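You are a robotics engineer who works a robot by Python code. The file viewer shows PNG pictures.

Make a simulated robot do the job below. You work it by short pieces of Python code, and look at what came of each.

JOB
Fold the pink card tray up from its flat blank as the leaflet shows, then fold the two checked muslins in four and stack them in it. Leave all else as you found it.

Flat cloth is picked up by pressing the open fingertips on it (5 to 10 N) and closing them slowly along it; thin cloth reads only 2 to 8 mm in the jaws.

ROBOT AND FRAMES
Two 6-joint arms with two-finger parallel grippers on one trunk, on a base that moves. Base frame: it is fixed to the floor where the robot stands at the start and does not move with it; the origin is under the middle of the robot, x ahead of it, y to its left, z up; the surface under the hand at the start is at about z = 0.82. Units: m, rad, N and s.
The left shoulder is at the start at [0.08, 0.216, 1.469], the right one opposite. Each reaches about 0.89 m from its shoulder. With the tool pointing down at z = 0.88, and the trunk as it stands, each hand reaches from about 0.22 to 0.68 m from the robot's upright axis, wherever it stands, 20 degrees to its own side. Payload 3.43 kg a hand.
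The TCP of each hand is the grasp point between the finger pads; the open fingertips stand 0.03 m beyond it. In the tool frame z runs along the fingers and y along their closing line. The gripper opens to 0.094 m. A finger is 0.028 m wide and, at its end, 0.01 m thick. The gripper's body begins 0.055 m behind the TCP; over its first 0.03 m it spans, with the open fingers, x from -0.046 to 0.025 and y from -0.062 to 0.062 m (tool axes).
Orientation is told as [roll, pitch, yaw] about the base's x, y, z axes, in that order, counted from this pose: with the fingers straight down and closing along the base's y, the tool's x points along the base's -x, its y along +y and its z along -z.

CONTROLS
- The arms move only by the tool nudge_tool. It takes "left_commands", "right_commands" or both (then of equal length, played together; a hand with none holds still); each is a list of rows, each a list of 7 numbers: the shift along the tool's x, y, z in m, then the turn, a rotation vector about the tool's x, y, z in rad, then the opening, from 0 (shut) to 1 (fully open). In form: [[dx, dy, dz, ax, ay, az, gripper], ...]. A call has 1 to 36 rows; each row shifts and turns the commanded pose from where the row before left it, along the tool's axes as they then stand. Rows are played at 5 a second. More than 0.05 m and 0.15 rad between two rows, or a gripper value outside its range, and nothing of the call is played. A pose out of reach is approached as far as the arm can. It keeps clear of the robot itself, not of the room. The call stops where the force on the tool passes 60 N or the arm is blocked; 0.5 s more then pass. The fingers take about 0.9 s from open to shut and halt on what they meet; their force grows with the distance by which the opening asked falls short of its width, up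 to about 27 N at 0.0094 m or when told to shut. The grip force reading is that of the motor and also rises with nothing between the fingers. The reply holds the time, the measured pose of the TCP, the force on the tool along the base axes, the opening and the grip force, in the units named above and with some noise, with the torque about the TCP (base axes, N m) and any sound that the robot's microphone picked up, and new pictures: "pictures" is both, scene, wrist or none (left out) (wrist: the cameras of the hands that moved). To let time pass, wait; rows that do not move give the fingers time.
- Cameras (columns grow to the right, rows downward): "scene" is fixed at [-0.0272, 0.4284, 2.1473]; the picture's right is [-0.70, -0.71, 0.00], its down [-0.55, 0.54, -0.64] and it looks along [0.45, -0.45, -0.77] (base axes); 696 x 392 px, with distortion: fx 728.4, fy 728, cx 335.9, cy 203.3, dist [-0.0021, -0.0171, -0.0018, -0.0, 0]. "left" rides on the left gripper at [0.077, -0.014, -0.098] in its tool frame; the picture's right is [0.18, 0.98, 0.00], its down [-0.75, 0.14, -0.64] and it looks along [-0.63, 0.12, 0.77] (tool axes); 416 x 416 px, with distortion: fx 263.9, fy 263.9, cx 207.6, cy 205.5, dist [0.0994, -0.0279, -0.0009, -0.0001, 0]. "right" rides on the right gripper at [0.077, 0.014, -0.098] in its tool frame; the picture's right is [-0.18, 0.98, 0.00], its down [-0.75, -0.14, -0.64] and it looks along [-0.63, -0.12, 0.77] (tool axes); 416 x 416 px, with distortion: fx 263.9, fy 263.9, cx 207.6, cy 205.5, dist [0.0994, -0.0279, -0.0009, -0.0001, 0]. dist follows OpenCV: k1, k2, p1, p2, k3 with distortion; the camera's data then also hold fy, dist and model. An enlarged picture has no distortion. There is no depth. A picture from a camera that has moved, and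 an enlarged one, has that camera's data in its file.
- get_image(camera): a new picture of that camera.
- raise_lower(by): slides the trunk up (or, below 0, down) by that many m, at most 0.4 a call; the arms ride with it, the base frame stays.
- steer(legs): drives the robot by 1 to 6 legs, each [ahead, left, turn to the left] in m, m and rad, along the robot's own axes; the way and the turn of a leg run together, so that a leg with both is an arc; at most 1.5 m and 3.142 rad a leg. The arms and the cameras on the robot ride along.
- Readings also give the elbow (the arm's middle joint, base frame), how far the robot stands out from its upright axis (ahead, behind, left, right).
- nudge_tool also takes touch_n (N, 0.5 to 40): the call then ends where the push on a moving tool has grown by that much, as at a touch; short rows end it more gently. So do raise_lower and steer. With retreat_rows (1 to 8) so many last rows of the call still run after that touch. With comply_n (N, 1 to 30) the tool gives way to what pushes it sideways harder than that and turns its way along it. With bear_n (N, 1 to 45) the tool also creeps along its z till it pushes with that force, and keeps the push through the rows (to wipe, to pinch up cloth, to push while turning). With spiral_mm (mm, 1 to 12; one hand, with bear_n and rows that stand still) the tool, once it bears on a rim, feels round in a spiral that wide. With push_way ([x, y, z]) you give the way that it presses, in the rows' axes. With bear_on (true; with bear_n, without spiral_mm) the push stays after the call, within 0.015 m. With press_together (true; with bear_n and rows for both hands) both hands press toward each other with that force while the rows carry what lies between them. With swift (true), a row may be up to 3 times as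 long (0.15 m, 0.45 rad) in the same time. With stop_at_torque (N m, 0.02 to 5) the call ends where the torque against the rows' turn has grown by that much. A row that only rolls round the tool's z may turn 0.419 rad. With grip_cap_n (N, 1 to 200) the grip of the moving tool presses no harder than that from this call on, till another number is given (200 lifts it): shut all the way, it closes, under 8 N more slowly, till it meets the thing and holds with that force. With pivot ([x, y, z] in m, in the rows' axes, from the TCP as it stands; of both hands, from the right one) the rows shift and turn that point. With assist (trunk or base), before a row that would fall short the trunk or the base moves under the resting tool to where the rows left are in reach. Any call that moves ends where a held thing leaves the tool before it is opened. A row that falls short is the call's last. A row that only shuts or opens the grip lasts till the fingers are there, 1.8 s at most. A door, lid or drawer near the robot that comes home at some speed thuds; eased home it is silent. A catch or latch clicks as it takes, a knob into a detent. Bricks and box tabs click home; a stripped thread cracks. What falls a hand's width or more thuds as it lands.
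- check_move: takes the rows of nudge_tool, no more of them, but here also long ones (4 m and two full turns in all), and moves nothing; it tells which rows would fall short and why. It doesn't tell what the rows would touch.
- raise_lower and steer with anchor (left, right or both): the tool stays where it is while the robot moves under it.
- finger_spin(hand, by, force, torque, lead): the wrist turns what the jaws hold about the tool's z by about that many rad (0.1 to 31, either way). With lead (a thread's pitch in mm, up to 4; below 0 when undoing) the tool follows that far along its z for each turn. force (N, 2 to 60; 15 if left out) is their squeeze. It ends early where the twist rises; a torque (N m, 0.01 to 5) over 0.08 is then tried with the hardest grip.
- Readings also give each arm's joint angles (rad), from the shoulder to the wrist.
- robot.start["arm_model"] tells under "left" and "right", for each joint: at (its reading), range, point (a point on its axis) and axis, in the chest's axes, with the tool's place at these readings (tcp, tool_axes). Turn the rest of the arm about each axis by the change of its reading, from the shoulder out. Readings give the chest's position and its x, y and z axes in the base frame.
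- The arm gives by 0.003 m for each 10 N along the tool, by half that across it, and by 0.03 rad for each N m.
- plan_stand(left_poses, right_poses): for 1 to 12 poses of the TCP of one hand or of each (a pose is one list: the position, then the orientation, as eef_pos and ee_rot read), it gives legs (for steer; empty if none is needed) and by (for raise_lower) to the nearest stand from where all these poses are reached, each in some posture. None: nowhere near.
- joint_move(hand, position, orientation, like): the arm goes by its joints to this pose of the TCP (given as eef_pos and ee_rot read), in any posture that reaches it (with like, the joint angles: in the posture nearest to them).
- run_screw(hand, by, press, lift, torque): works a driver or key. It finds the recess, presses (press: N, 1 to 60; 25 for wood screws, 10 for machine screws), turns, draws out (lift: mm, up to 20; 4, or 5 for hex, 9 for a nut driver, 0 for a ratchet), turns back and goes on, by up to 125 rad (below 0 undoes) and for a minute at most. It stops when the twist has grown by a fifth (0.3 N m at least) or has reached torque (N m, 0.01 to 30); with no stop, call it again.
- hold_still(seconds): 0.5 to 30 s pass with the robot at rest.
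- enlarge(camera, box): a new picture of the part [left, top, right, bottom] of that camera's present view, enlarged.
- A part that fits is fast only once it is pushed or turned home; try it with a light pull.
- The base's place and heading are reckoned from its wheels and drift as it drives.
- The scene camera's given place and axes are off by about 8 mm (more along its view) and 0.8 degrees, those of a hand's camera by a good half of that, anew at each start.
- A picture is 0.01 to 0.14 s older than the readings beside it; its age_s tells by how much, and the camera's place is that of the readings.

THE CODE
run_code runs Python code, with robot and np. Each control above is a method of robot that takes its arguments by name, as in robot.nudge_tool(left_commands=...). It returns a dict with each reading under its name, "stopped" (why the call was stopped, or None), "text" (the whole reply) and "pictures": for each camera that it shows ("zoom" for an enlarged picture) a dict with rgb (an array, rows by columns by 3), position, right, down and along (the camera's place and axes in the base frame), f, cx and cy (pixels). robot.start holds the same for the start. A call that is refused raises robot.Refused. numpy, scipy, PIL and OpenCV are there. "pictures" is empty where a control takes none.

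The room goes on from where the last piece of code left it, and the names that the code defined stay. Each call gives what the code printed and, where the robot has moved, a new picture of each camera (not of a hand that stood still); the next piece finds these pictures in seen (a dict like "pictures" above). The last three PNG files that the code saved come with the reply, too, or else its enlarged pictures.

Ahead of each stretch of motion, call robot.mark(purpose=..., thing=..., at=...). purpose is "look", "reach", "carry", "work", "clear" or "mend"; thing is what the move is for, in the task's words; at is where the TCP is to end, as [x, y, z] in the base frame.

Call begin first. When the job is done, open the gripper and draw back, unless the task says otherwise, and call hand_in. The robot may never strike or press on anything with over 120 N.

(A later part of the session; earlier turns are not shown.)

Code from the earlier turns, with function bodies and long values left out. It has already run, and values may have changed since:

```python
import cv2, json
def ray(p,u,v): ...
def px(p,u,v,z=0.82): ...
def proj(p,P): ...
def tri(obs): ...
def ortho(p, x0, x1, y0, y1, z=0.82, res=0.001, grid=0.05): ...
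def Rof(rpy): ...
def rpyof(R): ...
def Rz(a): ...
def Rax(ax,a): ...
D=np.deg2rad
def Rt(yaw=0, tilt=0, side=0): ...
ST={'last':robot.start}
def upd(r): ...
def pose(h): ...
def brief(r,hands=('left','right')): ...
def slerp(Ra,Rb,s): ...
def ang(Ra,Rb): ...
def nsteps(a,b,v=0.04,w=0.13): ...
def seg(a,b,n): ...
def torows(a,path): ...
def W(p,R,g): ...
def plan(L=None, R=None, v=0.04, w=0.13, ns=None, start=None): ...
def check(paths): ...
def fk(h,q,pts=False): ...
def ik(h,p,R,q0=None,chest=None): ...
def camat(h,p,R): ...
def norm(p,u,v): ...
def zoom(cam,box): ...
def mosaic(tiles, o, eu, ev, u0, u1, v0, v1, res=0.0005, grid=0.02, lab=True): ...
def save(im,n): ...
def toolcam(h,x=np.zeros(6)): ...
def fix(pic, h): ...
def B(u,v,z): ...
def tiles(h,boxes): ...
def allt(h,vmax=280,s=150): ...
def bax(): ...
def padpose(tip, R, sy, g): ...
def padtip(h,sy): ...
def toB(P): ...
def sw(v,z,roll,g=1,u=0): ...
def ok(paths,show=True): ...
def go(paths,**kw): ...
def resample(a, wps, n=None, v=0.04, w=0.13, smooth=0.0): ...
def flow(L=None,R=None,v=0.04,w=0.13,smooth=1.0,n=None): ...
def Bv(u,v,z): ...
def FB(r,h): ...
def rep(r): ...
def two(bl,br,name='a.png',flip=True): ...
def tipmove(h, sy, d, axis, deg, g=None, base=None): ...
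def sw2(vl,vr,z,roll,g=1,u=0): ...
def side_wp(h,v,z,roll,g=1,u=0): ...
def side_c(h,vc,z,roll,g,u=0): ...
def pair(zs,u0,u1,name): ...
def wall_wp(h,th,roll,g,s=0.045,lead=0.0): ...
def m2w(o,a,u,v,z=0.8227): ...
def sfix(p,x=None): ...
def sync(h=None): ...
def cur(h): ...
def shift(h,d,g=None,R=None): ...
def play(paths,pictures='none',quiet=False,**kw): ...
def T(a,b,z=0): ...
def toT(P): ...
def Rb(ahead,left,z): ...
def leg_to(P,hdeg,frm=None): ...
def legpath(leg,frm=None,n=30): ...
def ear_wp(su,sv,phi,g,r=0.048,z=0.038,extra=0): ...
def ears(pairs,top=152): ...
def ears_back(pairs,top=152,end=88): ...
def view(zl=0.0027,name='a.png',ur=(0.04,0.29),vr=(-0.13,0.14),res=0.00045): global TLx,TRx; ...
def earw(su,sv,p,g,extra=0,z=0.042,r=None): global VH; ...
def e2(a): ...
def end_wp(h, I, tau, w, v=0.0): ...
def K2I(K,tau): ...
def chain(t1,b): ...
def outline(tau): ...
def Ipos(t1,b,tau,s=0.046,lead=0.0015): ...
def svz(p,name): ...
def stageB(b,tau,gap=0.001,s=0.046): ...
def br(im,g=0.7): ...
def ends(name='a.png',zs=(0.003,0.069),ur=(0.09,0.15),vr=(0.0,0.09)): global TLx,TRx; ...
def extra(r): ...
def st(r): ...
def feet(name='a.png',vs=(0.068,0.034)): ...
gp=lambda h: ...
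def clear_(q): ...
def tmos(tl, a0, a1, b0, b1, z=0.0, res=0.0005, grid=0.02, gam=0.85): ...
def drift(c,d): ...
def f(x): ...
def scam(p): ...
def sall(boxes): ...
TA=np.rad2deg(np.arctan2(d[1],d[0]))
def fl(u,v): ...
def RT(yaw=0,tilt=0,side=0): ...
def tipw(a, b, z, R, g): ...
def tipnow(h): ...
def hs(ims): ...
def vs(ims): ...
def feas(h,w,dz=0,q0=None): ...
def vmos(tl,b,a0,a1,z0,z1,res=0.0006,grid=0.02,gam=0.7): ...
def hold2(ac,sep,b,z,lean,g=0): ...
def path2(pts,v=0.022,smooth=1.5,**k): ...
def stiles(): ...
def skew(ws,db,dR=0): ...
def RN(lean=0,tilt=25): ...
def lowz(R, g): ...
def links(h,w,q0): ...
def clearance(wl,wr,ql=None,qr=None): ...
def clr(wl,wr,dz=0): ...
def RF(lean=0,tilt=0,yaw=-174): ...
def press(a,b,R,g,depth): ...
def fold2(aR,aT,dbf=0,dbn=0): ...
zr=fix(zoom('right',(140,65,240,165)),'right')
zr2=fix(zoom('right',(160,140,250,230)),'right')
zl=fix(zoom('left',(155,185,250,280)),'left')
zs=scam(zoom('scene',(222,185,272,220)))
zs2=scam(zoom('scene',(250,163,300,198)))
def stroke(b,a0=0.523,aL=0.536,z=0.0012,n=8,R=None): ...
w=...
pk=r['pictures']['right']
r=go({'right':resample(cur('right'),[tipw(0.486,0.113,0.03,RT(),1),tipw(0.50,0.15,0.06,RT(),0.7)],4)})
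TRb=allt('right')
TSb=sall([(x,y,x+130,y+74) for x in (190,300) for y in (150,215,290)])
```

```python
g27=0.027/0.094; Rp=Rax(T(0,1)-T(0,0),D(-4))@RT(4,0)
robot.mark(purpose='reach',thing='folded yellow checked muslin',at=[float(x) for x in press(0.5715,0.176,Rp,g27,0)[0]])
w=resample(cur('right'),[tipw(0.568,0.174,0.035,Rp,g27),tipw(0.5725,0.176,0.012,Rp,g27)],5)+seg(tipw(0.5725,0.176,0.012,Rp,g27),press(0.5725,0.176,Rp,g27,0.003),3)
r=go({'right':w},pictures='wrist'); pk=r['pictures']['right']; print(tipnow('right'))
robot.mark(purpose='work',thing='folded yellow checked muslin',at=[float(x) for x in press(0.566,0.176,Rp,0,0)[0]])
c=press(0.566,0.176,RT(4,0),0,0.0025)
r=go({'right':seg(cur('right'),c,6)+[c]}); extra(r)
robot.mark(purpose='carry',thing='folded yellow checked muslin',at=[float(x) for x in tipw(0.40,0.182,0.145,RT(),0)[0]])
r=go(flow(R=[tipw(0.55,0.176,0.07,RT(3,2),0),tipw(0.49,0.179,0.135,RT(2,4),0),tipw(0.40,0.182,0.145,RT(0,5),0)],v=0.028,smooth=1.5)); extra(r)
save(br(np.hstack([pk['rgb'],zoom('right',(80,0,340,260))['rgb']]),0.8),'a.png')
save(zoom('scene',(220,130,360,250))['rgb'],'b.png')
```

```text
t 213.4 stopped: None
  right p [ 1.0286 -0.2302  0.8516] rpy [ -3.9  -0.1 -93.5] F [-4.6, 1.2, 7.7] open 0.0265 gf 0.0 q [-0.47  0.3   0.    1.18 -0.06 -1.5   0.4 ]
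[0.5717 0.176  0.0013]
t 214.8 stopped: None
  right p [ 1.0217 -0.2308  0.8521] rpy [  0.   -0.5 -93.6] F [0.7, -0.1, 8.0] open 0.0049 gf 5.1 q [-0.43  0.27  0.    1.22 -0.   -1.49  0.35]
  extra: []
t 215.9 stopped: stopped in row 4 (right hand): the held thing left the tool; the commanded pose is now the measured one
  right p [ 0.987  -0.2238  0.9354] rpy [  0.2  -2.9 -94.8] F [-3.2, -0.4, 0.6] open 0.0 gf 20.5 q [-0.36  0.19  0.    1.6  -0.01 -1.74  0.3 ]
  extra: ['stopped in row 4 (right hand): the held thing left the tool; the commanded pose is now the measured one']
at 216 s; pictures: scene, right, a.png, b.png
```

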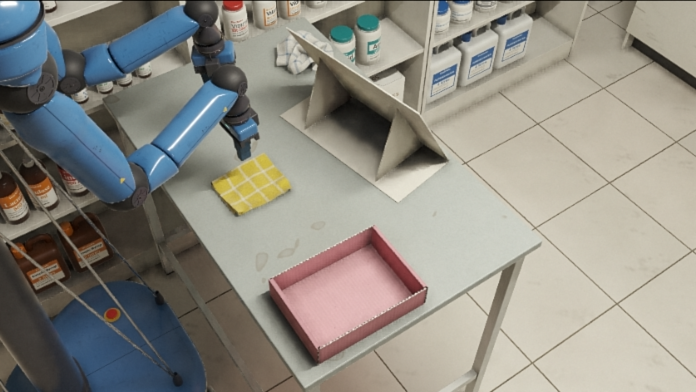

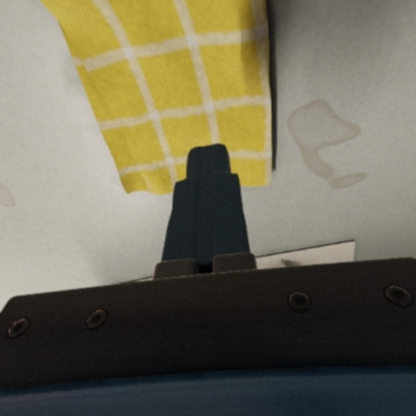

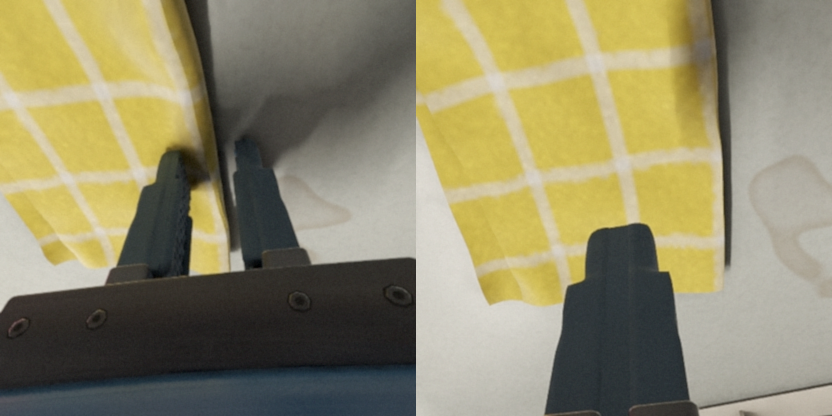

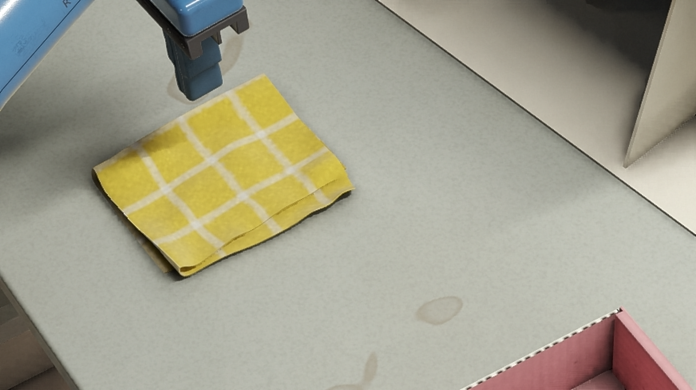

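```python
TRb=allt('right'); save(tmos(TRb,0.42,0.62,0.12,0.30,z=0.008,res=0.0004,grid=0.01),'c.png')
g40=0.040/0.094; Rp=Rax(T(0,1)-T(0,0),D(-2.5))@RT(4,0); ap=0.5645
robot.mark(purpose='mend',thing='folded yellow checked muslin',at=[float(x) for x in press(ap,0.176,Rp,g40,0)[0]])
w=resample(cur('right'),[tipw(ap,0.176,0.04,Rp,g40),tipw(ap,0.176,0.012,Rp,g40)],5)+seg(tipw(ap,0.176,0.012,Rp,g40),press(ap,0.176,Rp,g40,0.0035),3)
r=go({'right':w},pictures='wrist'); pk=r['pictures']['right']; print(tipnow('right'))
c=press(ap-0.008,0.176,RT(4,0),0,0.003)
r=go({'right':seg(cur('right'),c,8)+[c,c]}); extra(r)
if r['right_grip_force']<8: r=upd(robot.hold_still(seconds=0.8)); brief(r,['right'])
save(br(np.hstack([pk['rgb'],zoom('right',(110,60,310,260))['rgb']]),0.8),'a.png')
```

```text
t 217.9 stopped: None
  right p [ 1.0208 -0.2295  0.8514] rpy [ -2.5   0.1 -93.8] F [-2.6, 1.1, 9.3] open 0.0398 gf 0.1 q [-0.44  0.29  0.    1.2  -0.04 -1.5   0.38]
[0.5646 0.1762 0.001 ]
t 219.9 stopped: None
  right p [ 1.013  -0.2292  0.8529] rpy [  0.   -0.2 -93.7] F [1.3, 1.5, 12.3] open 0.007 gf 20.0 q [-0.41  0.26  0.    1.24 -0.   -1.5   0.34]
  extra: []
at 220 s; pictures: scene, right, c.png, a.png
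```

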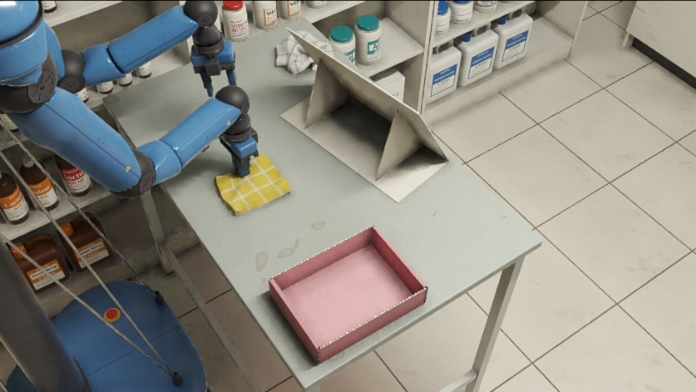

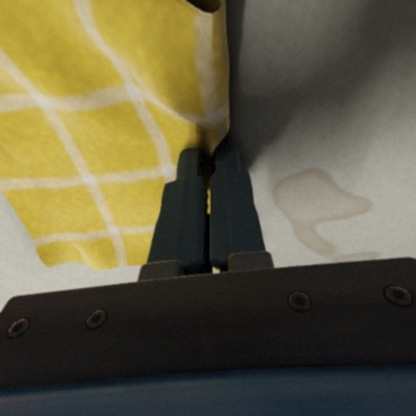

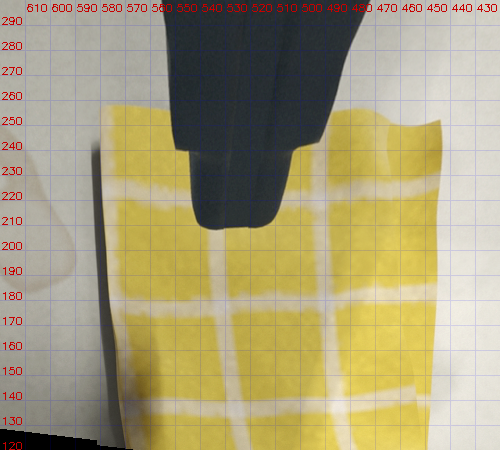

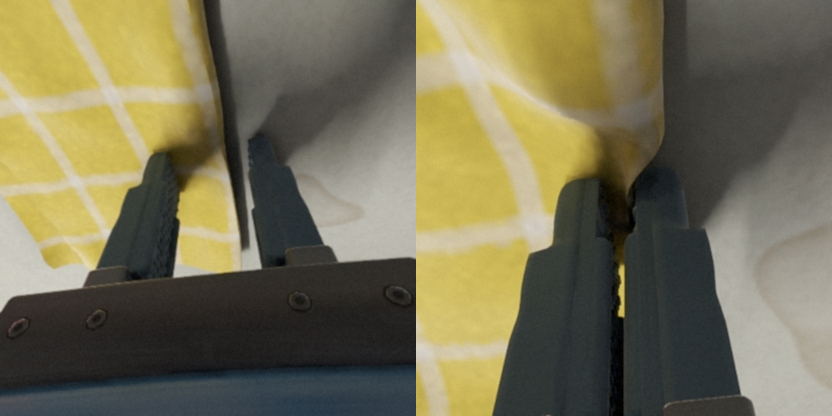

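```python
robot.mark(purpose='carry',thing='folded yellow checked muslin',at=[float(x) for x in tipw(0.40,0.182,0.145,RT(),0)[0]])
w=[tipw(0.5565,0.176,z,RT(4,0),0) for z in (0.0,0.002,0.0035,0.005,0.009,0.016,0.025,0.035)]
r=go({'right':w}); extra(r)
save(br(zoom('right',(110,60,310,260))['rgb'],0.8),'a.png'); save(zoom('scene',(205,140,305,225))['rgb'],'b.png')
```

```text
t 222.6 stopped: None
  right p [ 1.0123 -0.2278  0.8849] rpy [ -0.1  -0.1 -93.7] F [-2.7, 0.8, 0.5] open 0.002 gf 27.1 q [-0.41  0.24  0.    1.37 -0.   -1.61  0.34]
  extra: []
at 223 s; pictures: scene, right, a.png, b.png
```

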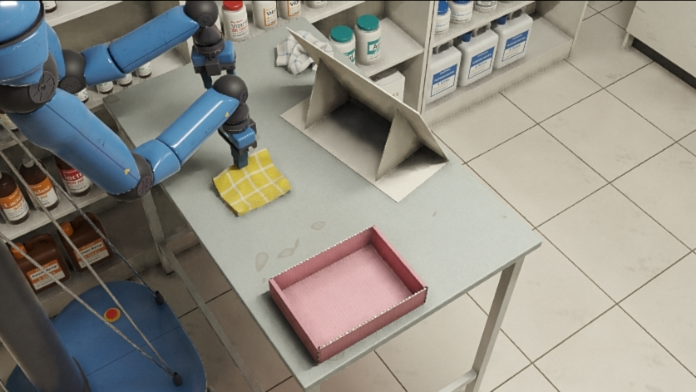

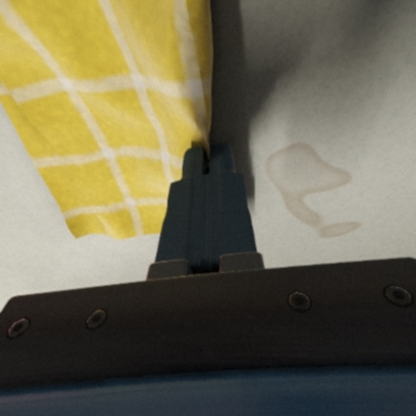

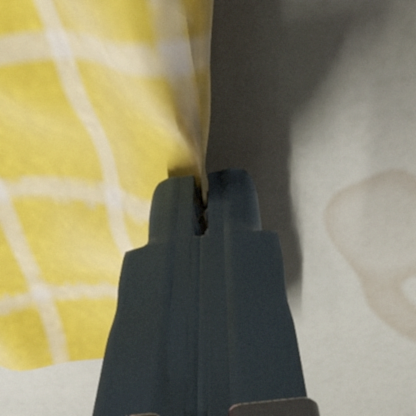

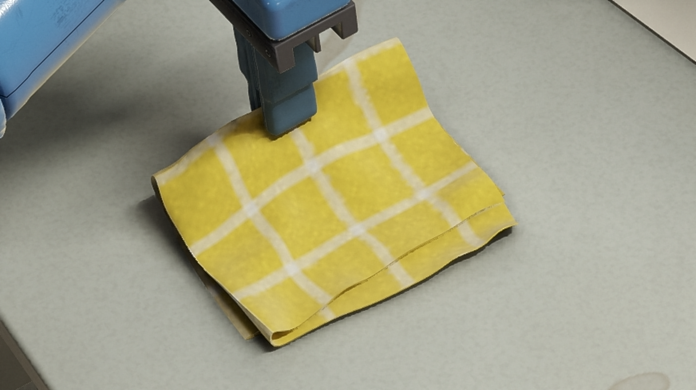

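```python
print(tipnow('left'),tipnow('right'))
```

```text
[0.7    0.2187 0.1408] [0.5572 0.1757 0.0345]
at 223 s; pictures: none, as the robot has not moved
```

```python
p=robot.get_image(camera='scene')['pictures']['scene']; svz(p,'s0.png')
z=zoom('scene',(130,60,430,330)); svz(z,'s1.png')
p=robot.get_image(camera='right')['pictures']['right']; svz(p,'r0.png')
print(ST['last']['chest position'], ST['last']['right_joint angles'], ST['last']['left_joint angles'])
```

```text
[1.1179, 0.2487, 1.4567] [-0.408, 0.244, 0.0, 1.367, -0.002, -1.611, 0.337] [-0.232, 0.272, 0.0, 1.66, 0.03, -1.847, -1.861]
at 223 s; pictures: s0.png, s1.png, r0.png
```

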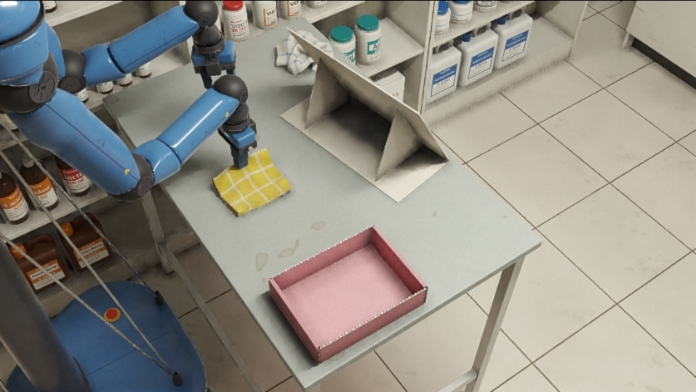

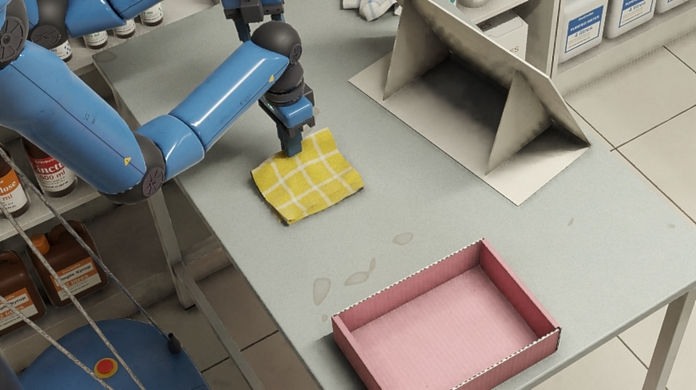

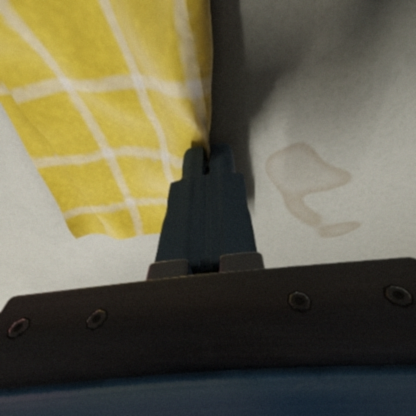

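```python
R0=RT(4,0)
robot.mark(purpose='carry',thing='folded yellow checked muslin',at=list(T(0.068,0.184,0.044)))
P=flow(R=[tipw(0.545,0.176,0.075,R0,0),tipw(0.485,0.179,0.135,RT(3,0),0),tipw(0.40,0.182,0.148,RT(2,0),0),tipw(0.30,0.184,0.148,RT(1,0),0)],v=0.025,smooth=1.2)
r=go(P); extra(r); print(tipnow('right'))
z=zoom('scene',(200,130,440,330)); svz(z,'s1.png')
```

```text
t 227.7 stopped: None
  right p [ 0.7566 -0.202   0.9985] rpy [ -0.1   0.1 169.7] F [-2.3, 1.2, 1.1] open 0.002 gf 26.9 q [ 0.19  0.23  0.    1.75  0.   -1.98  1.42]
  extra: []
[0.3005 0.1848 0.1481]
at 228 s; pictures: scene, right, s1.png
```

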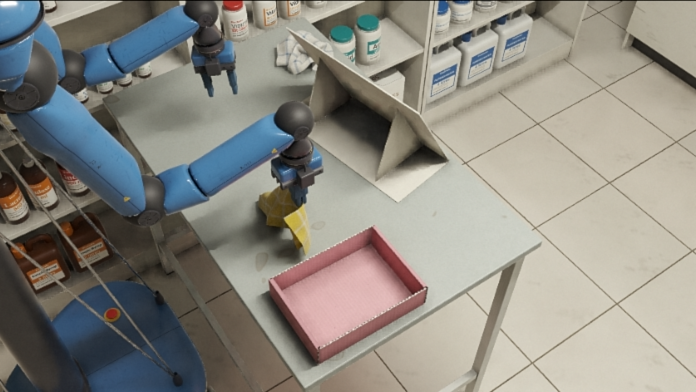

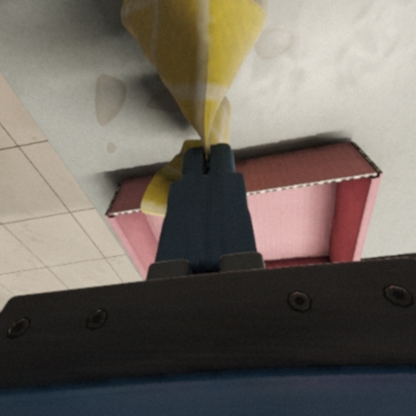

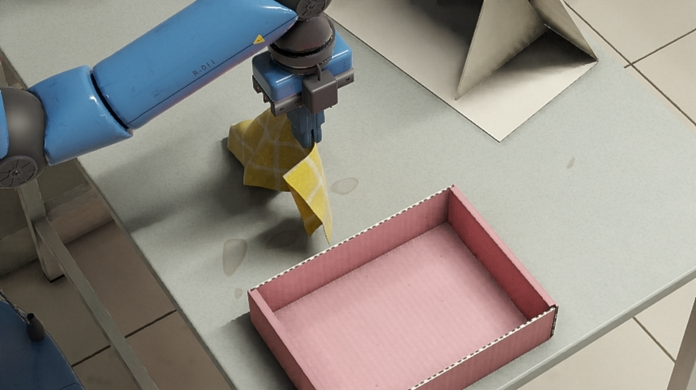

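```python
print(TA)
R0=np.diag([-1.,1.,-1.])
print(np.round(cur('right')[1],3)); print(np.round(pose('right')[1],3)); print(np.round(RT(-92.7,0),3))
print(np.round(cur('left')[1],3)); print(np.round(pose('left')[1],3)); print(np.round(RT(-120,0,5),3))
z=zoom('scene',(235,165,365,275)); svz(z,'s1.png')
z2=zoom('right',(100,0,320,220)); svz(z2,'r1.png')
p=robot.get_image(camera='left')['pictures']['left']; svz(p,'l0.png')
```

```text
-7.808249861495713
[[ 0.983 -0.184  0.   ]
 [-0.184 -0.983  0.   ]
 [ 0.     0.    -1.   ]]
[[ 0.984 -0.179  0.002]
 [-0.179 -0.984  0.002]
 [ 0.002 -0.002 -1.   ]]
[[ 0.983 -0.182  0.   ]
 [-0.182 -0.983  0.   ]
 [ 0.     0.    -1.   ]]
[[ 0.79  -0.611 -0.053]
 [-0.613 -0.787 -0.069]
 [-0.     0.087 -0.996]]
[[ 0.786 -0.616 -0.058]
 [-0.618 -0.783 -0.07 ]
 [-0.002  0.091 -0.996]]
[[ 0.79  -0.611 -0.053]
 [-0.613 -0.787 -0.069]
 [ 0.     0.087 -0.996]]
at 231 s; pictures: s1.png, r1.png, l0.png
```

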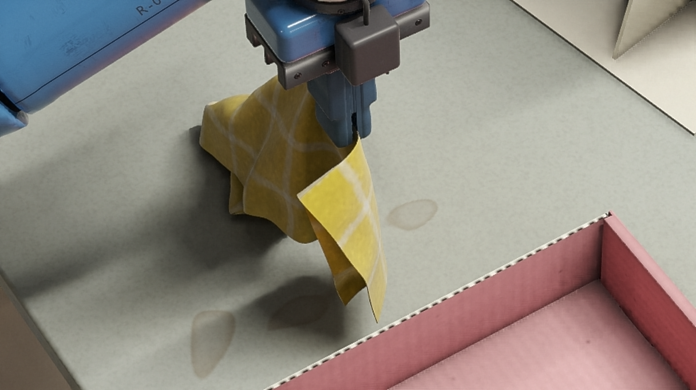

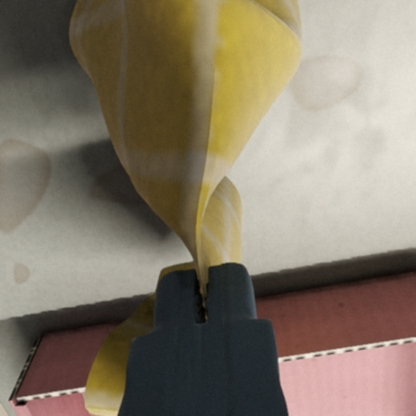

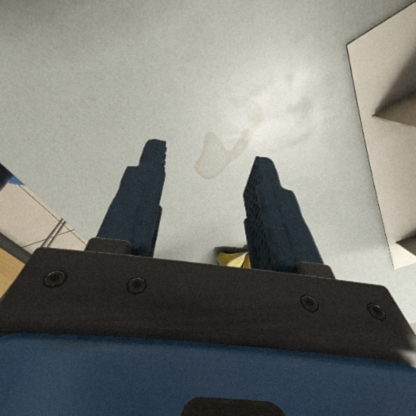

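```python
zs=scam(z)
z3=fix(zoom('right',(120,120,260,260)),'right'); svz(z3,'r1.png')
z4=fix(zoom('right',(90,0,290,140)),'right'); svz(z4,'r2.png')
z5=fix(zoom('left',(190,220,280,290)),'left'); svz(z5,'l1.png')
for nm,(u,v) in dict(spine_end=(297,195),hem1=(377,322),hem2=(347,304),hemA=(200,143),hemB=(230,212),hemC=(305,243),top=(207,105),jaw=(358,140)).items():
    print(nm,[np.round(toT(px(zs,u,v,T(0,0,zz)[2])),3).tolist() for zz in (0.02,0.05,0.08,0.11,0.14)])
```

```text
spine_end [[0.365, 0.182, 0.02], [0.344, 0.17, 0.05], [0.323, 0.159, 0.08], [0.302, 0.148, 0.11], [0.281, 0.137, 0.14]]
hem1 [[0.251, 0.17, 0.02], [0.233, 0.159, 0.05], [0.214, 0.148, 0.08], [0.196, 0.138, 0.11], [0.177, 0.127, 0.14]]
hem2 [[0.274, 0.162, 0.02], [0.255, 0.151, 0.05], [0.235, 0.141, 0.08], [0.216, 0.13, 0.11], [0.197, 0.119, 0.14]]
hemA [[0.438, 0.151, 0.02], [0.416, 0.141, 0.05], [0.393, 0.131, 0.08], [0.37, 0.12, 0.11], [0.347, 0.11, 0.14]]
hemB [[0.378, 0.139, 0.02], [0.356, 0.128, 0.05], [0.335, 0.118, 0.08], [0.313, 0.108, 0.11], [0.292, 0.098, 0.14]]
hemC [[0.329, 0.165, 0.02], [0.309, 0.155, 0.05], [0.289, 0.144, 0.08], [0.268, 0.133, 0.11], [0.248, 0.122, 0.14]]
top [[0.464, 0.172, 0.02], [0.441, 0.161, 0.05], [0.418, 0.15, 0.08], [0.394, 0.139, 0.11], [0.371, 0.128, 0.14]]
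jaw [[0.383, 0.239, 0.02], [0.361, 0.227, 0.05], [0.339, 0.214, 0.08], [0.318, 0.202, 0.11], [0.296, 0.189, 0.14]]
at 231 s; pictures: r1.png, r2.png, l1.png
```

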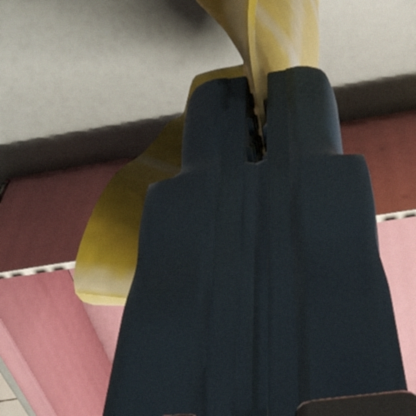

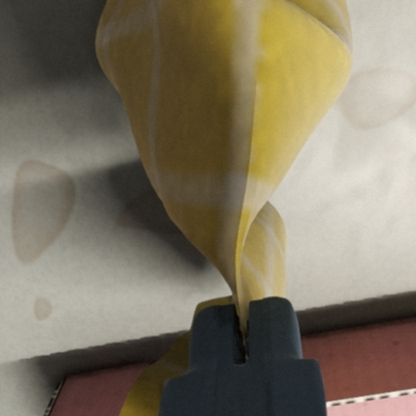

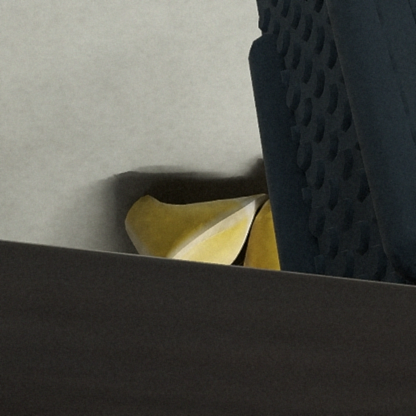

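```python
robot.mark(purpose='carry',thing='folded yellow checked muslin',at=list(T(0.119,0.232,0.044)))
Y=-91
P=flow(R=[tipw(0.275,0.13,0.195,RT(Y,0,0),0),tipw(0.20,0.04,0.21,RT(Y,0,3),0),tipw(0.13,-0.005,0.19,RT(Y,0,5),0),tipw(0.119,0.02,0.148,RT(Y,0,3),0),tipw(0.119,0.10,0.118,RT(Y,0,-4),0),tipw(0.119,0.145,0.088,RT(Y,0,-8),0)],v=0.025,smooth=1.2)
r=go(P); extra(r); print(tipnow('right'))
z=zoom('scene',(250,210,450,370)); svz(z,'s1.png')
```

```text
CHECK: right hand would fall short: row 1, 2, 3, 4, 5, 7 (row 1: joint 5 at its end (1 is at the shoulder); short by 0.01 m and 0.0 rad; another posture of the arm reaches the last pose; with assist the robot looks for a place from which the rows are in reach)
Traceback (most recent call last):
  File "code111", line 4, in <module>
    r=go(P); extra(r); print(tipnow('right'))
  File "code15", line 10, in go
    if not ok(paths): raise RuntimeError('not in reach')
                      ^^^^^^^^^^^^^^^^^^^^^^^^^^^^^^^^^^
RuntimeError: not in reach
at 231 s; pictures: scene
```

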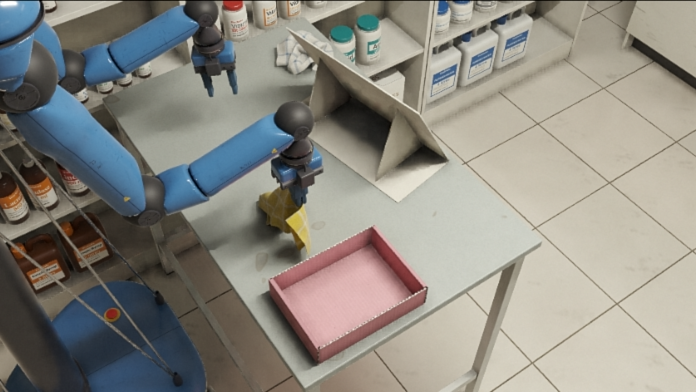

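```python
wps=[tipw(0.27,0.135,0.195,RT(Y,6,14),0),tipw(0.20,0.045,0.208,RT(Y,14,20),0),tipw(0.13,-0.002,0.19,RT(Y,14,18),0),tipw(0.119,0.025,0.148,RT(Y,8,12),0),tipw(0.119,0.10,0.116,RT(Y,2,2),0),tipw(0.119,0.145,0.088,RT(Y,0,-3),0)]
for w in wps+[tipw(0.119,0.19,0.055,RT(Y,0,-9),0),tipw(0.119,0.232,0.014,RT(Y,0,-15),0)]:
    q,e=feas('right',w); print(np.round(q,2),round(e,4))
P=flow(R=wps,v=0.025,smooth=1.2)
print(ok(P),len(P['right']))
```

```text
[ 0.27  0.    0.    2.16 -0.04 -1.9   1.31] 0.0
[ 0.56 -0.24  0.    2.4  -0.04 -1.74  1.06] 0.0
[ 0.88 -0.21  0.    2.33  0.07 -1.72  0.77] 0.0
[ 0.83 -0.08  0.    2.1   0.06 -1.77  0.79] 0.0
[ 0.67  0.17  0.    1.72 -0.01 -1.84  0.92] 0.0
[ 0.6   0.32  0.    1.42 -0.03 -1.79  0.99] 0.0
[ 0.52  0.52  0.    0.99 -0.08 -1.66  1.07] 0.0
[ 0.47  0.87  0.    0.22 -0.12 -1.29  1.16] 0.0197
True 19
at 231 s; pictures: scene
```

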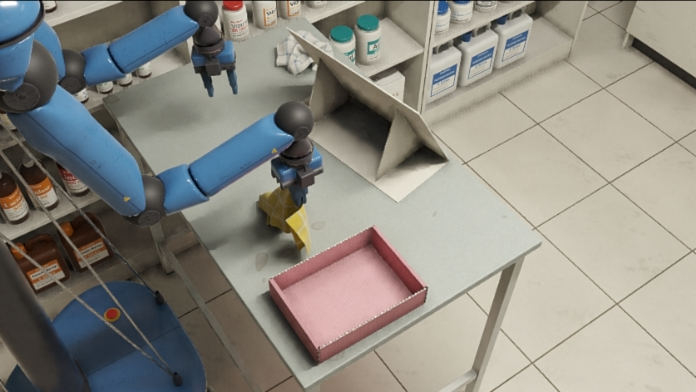

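```python
w1=[tipw(0.27,0.135,0.195,RT(Y,6,14),0),tipw(0.20,0.05,0.208,RT(Y,12,20),0),tipw(0.122,0.005,0.20,RT(Y,10,20),0)]
w2=[tipw(0.119,0.06,0.135,RT(Y,6,14),0),tipw(0.119,0.11,0.112,RT(Y,2,6),0),tipw(0.119,0.15,0.085,RT(Y,0,-1),0)]
w3=[tipw(0.119,0.19,0.052,RT(Y,0,-9),0),tipw(0.119,0.232,0.014,RT(Y,0,-15),0)]
good=True
for ws,dz in ((w1,0),(w2+w3,-0.055)):
    for w in ws:
        q,e=feas('right',w,dz); print(np.round(q,2),round(e,4)); good&=(e<1e-3)
if good:
    robot.mark(purpose='carry',thing='folded yellow checked muslin',at=list(T(0.119,0.232,0.044)))
    r=go(flow(R=w1,v=0.028,smooth=1.2)); extra(r)
    r=upd(robot.raise_lower(by=-0.055)); sync(); print(tipnow('right'),tipnow('left'),r['chest position'])
    r=go(flow(R=w2,v=0.025,smooth=1.2)); extra(r); print(tipnow('right'))
    z=zoom('scene',(250,210,450,370)); svz(z,'s1.png')
```

```text
[ 0.27  0.    0.    2.16 -0.04 -1.9   1.31] 0.0
[ 0.57 -0.21  0.    2.39  0.   -1.77  1.05] 0.0
[ 0.94 -0.15  0.    2.3   0.17 -1.8   0.74] 0.0
[ 0.79  0.03  0.    2.12  0.1  -1.89  0.85] 0.0
[ 0.68  0.2   0.    1.85  0.04 -1.94  0.93] 0.0
[ 0.6   0.33  0.    1.57 -0.01 -1.92  0.99] 0.0
[ 0.52  0.51  0.    1.18 -0.08 -1.83  1.05] 0.0
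[ 0.47  0.82  0.    0.48 -0.11 -1.54  1.14] 0.0
t 233.1 stopped: None
  right p [0.6117 0.0089 1.0484] rpy [ 20.1  -9.4 167.7] F [-0.9, 0.2, 1.0] open 0.002 gf 27.0 q [ 0.94 -0.15  0.    2.31  0.17 -1.8   0.75]
  extra: []
[0.123  0.0053 0.1457] [0.6997 0.2192 0.0864] [1.1178, 0.2488, 1.4018]
t 237.2 stopped: None
  right p [ 0.5817 -0.1429  0.9352] rpy [ -0.7  -0.1 171.1] F [-3.4, 0.3, -1.2] open 0.002 gf 27.2 q [ 0.6   0.33  0.    1.57 -0.01 -1.92  0.99]
  extra: []
[0.1191 0.1497 0.0848]
at 238 s; pictures: scene, right, left, s1.png
```

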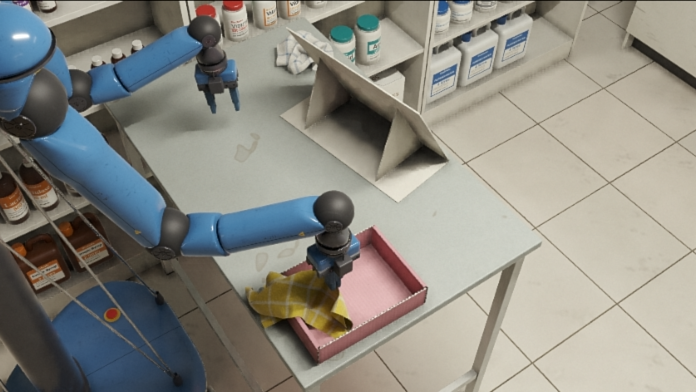

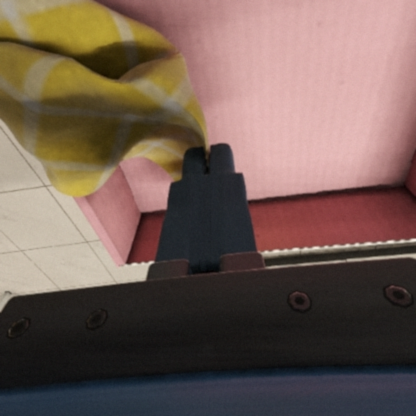

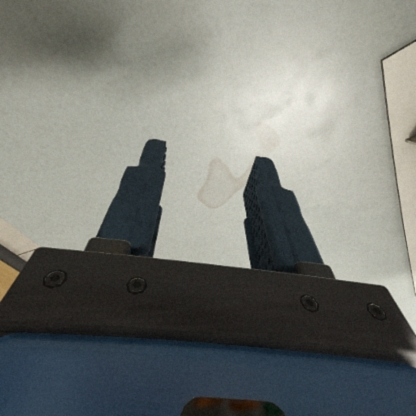

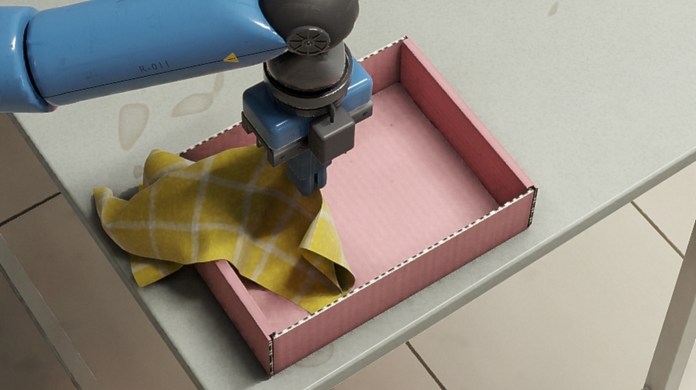

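```python
z=scam(zoom('scene',(240,255,365,345))); save(br(z['rgb'],0.7),'s1.png')
zr=fix(zoom('right',(0,0,230,230)),'right'); save(br(zr['rgb'],0.7),'r1.png')
tl=sall([(240,255,365,345),(300,220,440,330)])
save(tmos(tl[:1],-0.02,0.30,-0.05,0.25,z=0.06,res=0.0004,gam=0.7),'m.png')
```

```text
at 238 s; pictures: s1.png, r1.png, m.png
```

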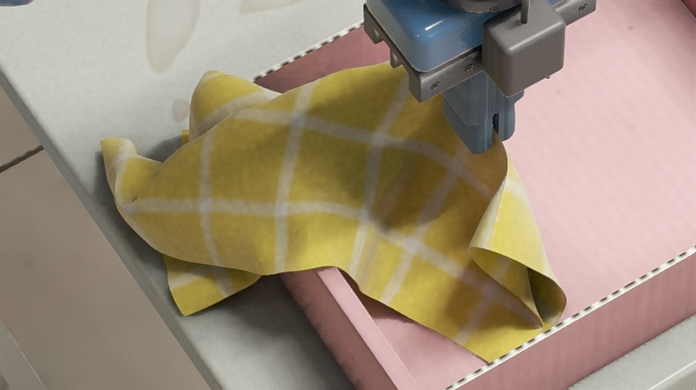

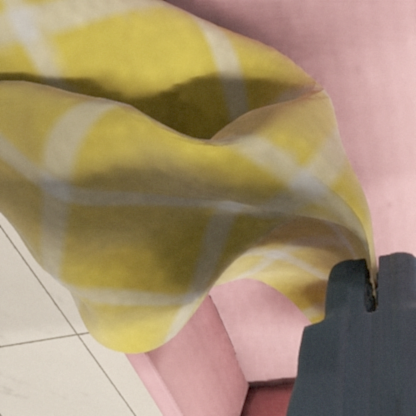

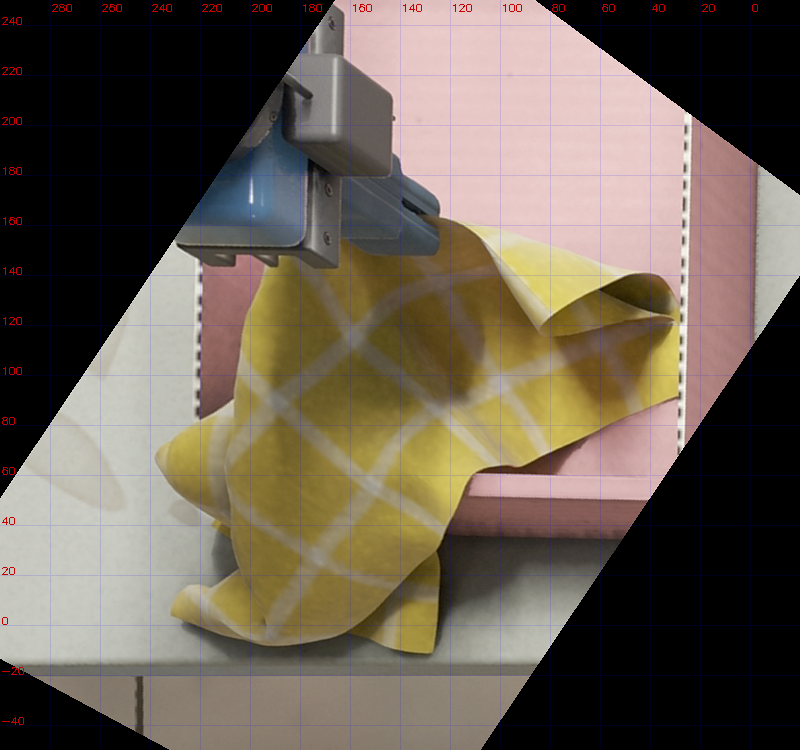

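```python
w1=[tipw(0.15,0.15,0.20,RT(Y,4,12),0),tipw(0.27,0.21,0.27,RT(Y,0,26),0),tipw(0.47,0.28,0.29,RT(Y,-5,32),0)]
good=True
for w in w1:
    q,e=feas('right',w,0.055); print(np.round(q,2),round(e,4)); good&=(e<1e-3)
wl=cur('left'); print(clr((wl[0]+[0,0,0.055],wl[1],wl[2]),w1[-1],0.055))
if good:
    robot.mark(purpose='mend',thing='yellow checked muslin that fell open',at=list(w1[-1][0]))
    r=upd(robot.raise_lower(by=0.055)); sync(); print(tipnow('right'),tipnow('left'),r['chest position'])
    r=go(flow(R=w1,v=0.03,smooth=1.2)); extra(r); print(tipnow('right'))
    z=scam(zoom('scene',(170,60,390,260))); save(br(z['rgb'],0.8),'s1.png')
```

```text
[ 0.57  0.2   0.    1.94  0.05 -1.93  1.05] 0.0
[ 0.31  0.18  0.    2.16  0.14 -1.9   1.35] 0.0
[-0.18  0.28  0.    2.04 -0.02 -1.76  1.73] 0.0
(0.108, 0.0, 1.65, -1.86)
[0.1192 0.1506 0.139 ] [0.7001 0.2189 0.1408] [1.1177, 0.2485, 1.4563]
t 243.4 stopped: None
  right p [ 0.9121 -0.3019  1.1366] rpy [ 31.8   4.2 174.1] F [-1.4, 1.4, 0.8] open 0.002 gf 27.5 q [-0.18  0.28  0.    2.05 -0.02 -1.77  1.73]
  extra: []
[0.4704 0.2784 0.2908]
at 244 s; pictures: scene, right, left, s1.png
```

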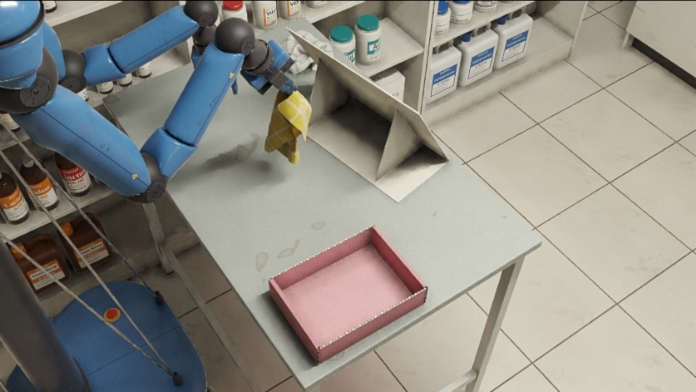

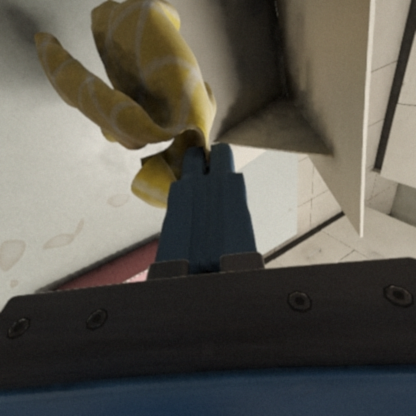

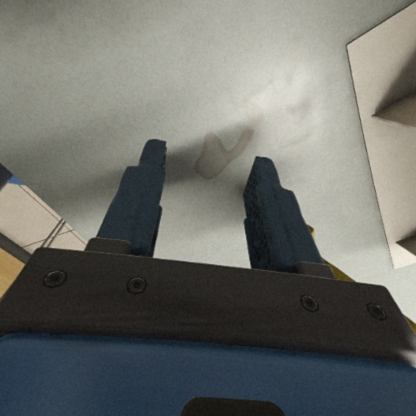

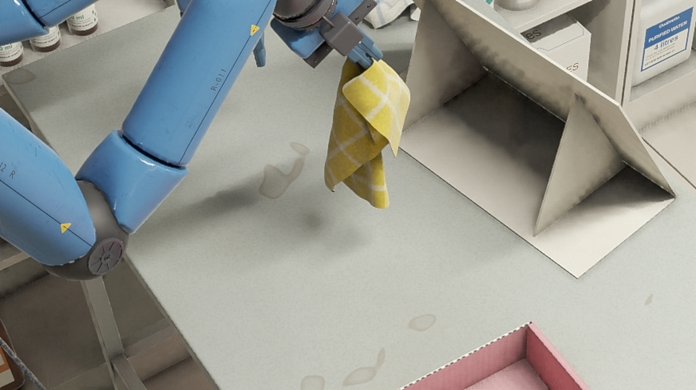

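```python
zs=scam(zoom('scene',(222,80,350,172))); save(br(zs['rgb'],0.8),'s1.png'); print(zs['rgb'].shape)
zr=fix(zoom('right',(20,0,240,220)),'right'); save(br(zr['rgb'],0.55),'r1.png')
```

```text
(390, 696, 3)
at 247 s; pictures: s1.png, r1.png
```

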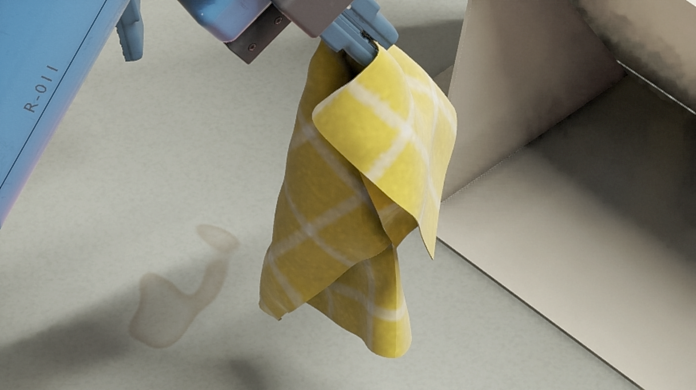

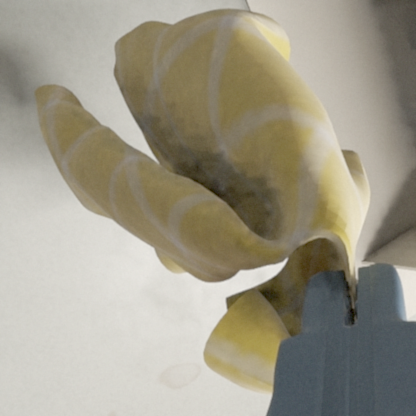

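```python
w1=[tipw(0.475,0.255,0.22,RT(Y,-4,30),0),tipw(0.50,0.18,0.13,RT(Y,-3,27),0),tipw(0.535,0.10,0.06,RT(Y,-2,24),0),tipw(0.555,0.05,0.03,RT(Y,0,22),0)]
for w in w1:
    q,e=feas('right',w); print(np.round(q,2),round(e,4),clr(cur('left'),w))
```

```text
[-0.21  0.15  0.    1.99 -0.05 -1.61  1.77] 0.0 (0.097, 0.0, 1.66, -1.86)
[-0.34 -0.07  0.    1.97 -0.11 -1.44  1.91] 0.0 (0.087, 0.0, 1.66, -1.86)
[-0.56 -0.22  0.    1.91 -0.2  -1.32  2.15] 0.0 (0.105, 0.0, 1.66, -1.86)
[-0.74 -0.26  0.    1.86 -0.27 -1.32  2.36] 0.0 (0.125, 0.0, 1.66, -1.86)
at 247 s; pictures: none, as the robot has not moved
```

```python
robot.mark(purpose='mend',thing='yellow checked muslin that fell open',at=list(w1[-1][0]))
r=go(flow(R=w1,v=0.035,smooth=1.2)); extra(r); print(tipnow('right'))
zs=scam(zoom('scene',(170,110,330,230))); save(br(zs['rgb'],0.8),'s1.png')
save(tmos([zs],0.36,0.74,0.0,0.40,z=0.01,res=0.0006),'m.png')
```

```text
t 250.0 stopped: None
  right p [ 1.0291 -0.0887  0.8793] rpy [ 21.9   0.  171.5] F [-0.9, -0.2, 1.6] open 0.002 gf 26.7 q [-0.74 -0.27  0.    1.87 -0.27 -1.32  2.36]
  extra: []
[0.5549 0.0467 0.0311]
at 250 s; pictures: scene, right, s1.png, m.png
```

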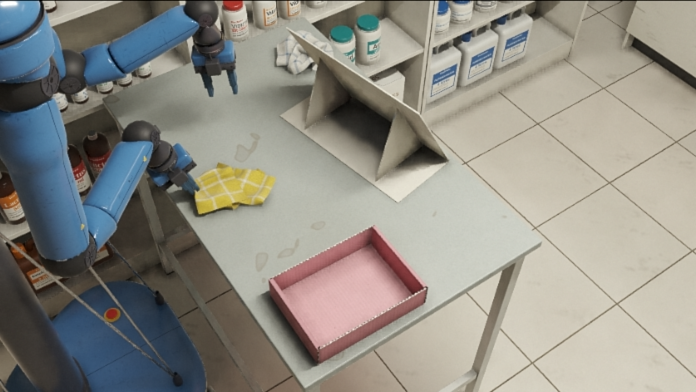

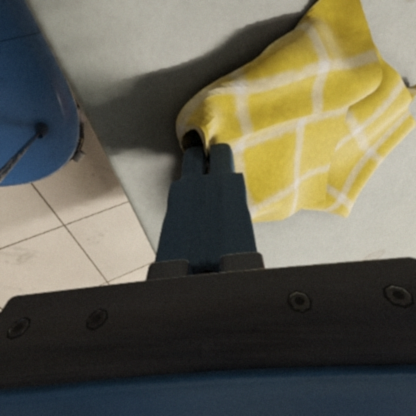

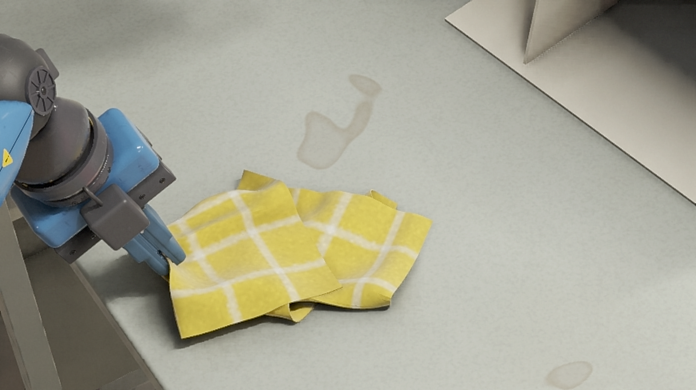

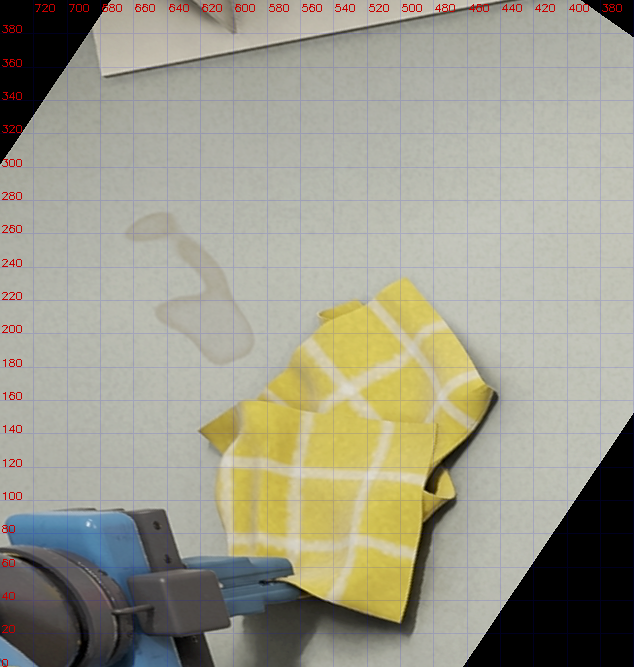

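```python
zs=scam(zoom('scene',(175,150,291,215))); save(br(zs['rgb'],0.9),'s1.png')
zr=fix(zoom('right',(256,0,416,160)),'right'); zr2=fix(zoom('right',(256,90,416,250)),'right'); zr3=fix(zoom('right',(160,50,320,210)),'right')
save(np.hstack([br(zr['rgb'],0.9),br(zr2['rgb'],0.9),br(zr3['rgb'],0.8)]),'r1.png')
p=robot.get_image(camera='left')['pictures']['left']; svz(p,'l0.png')
```

```text
at 250 s; pictures: s1.png, r1.png, l0.png
```

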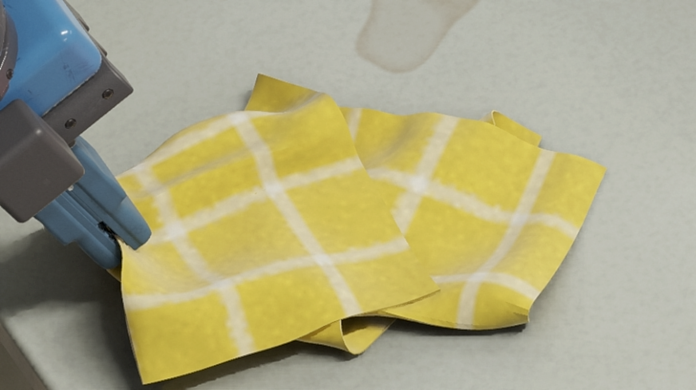

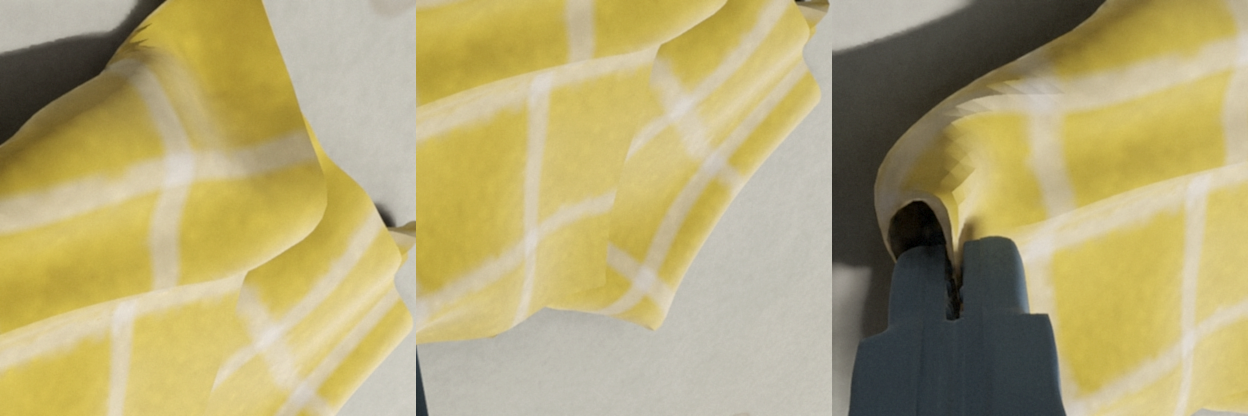

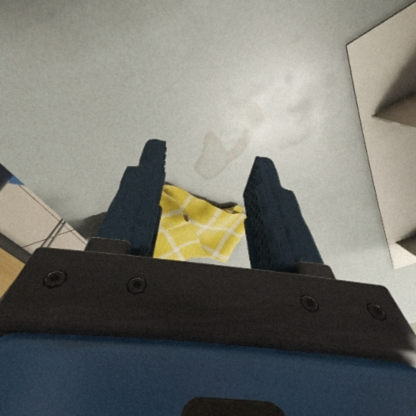

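```python
zl=fix(zoom('left',(155,170,251,266)),'left'); im=cv2.resize(br(zl['rgb'],0.9),None,fx=2,fy=2,interpolation=cv2.INTER_CUBIC); save(im,'l1.png')
zr=fix(zoom('right',(296,0,416,120)),'right'); save(cv2.resize(br(zr['rgb'],0.8),None,fx=1.5,fy=1.5,interpolation=cv2.INTER_CUBIC),'r1.png')
```

```text
at 250 s; pictures: l1.png, r1.png
```

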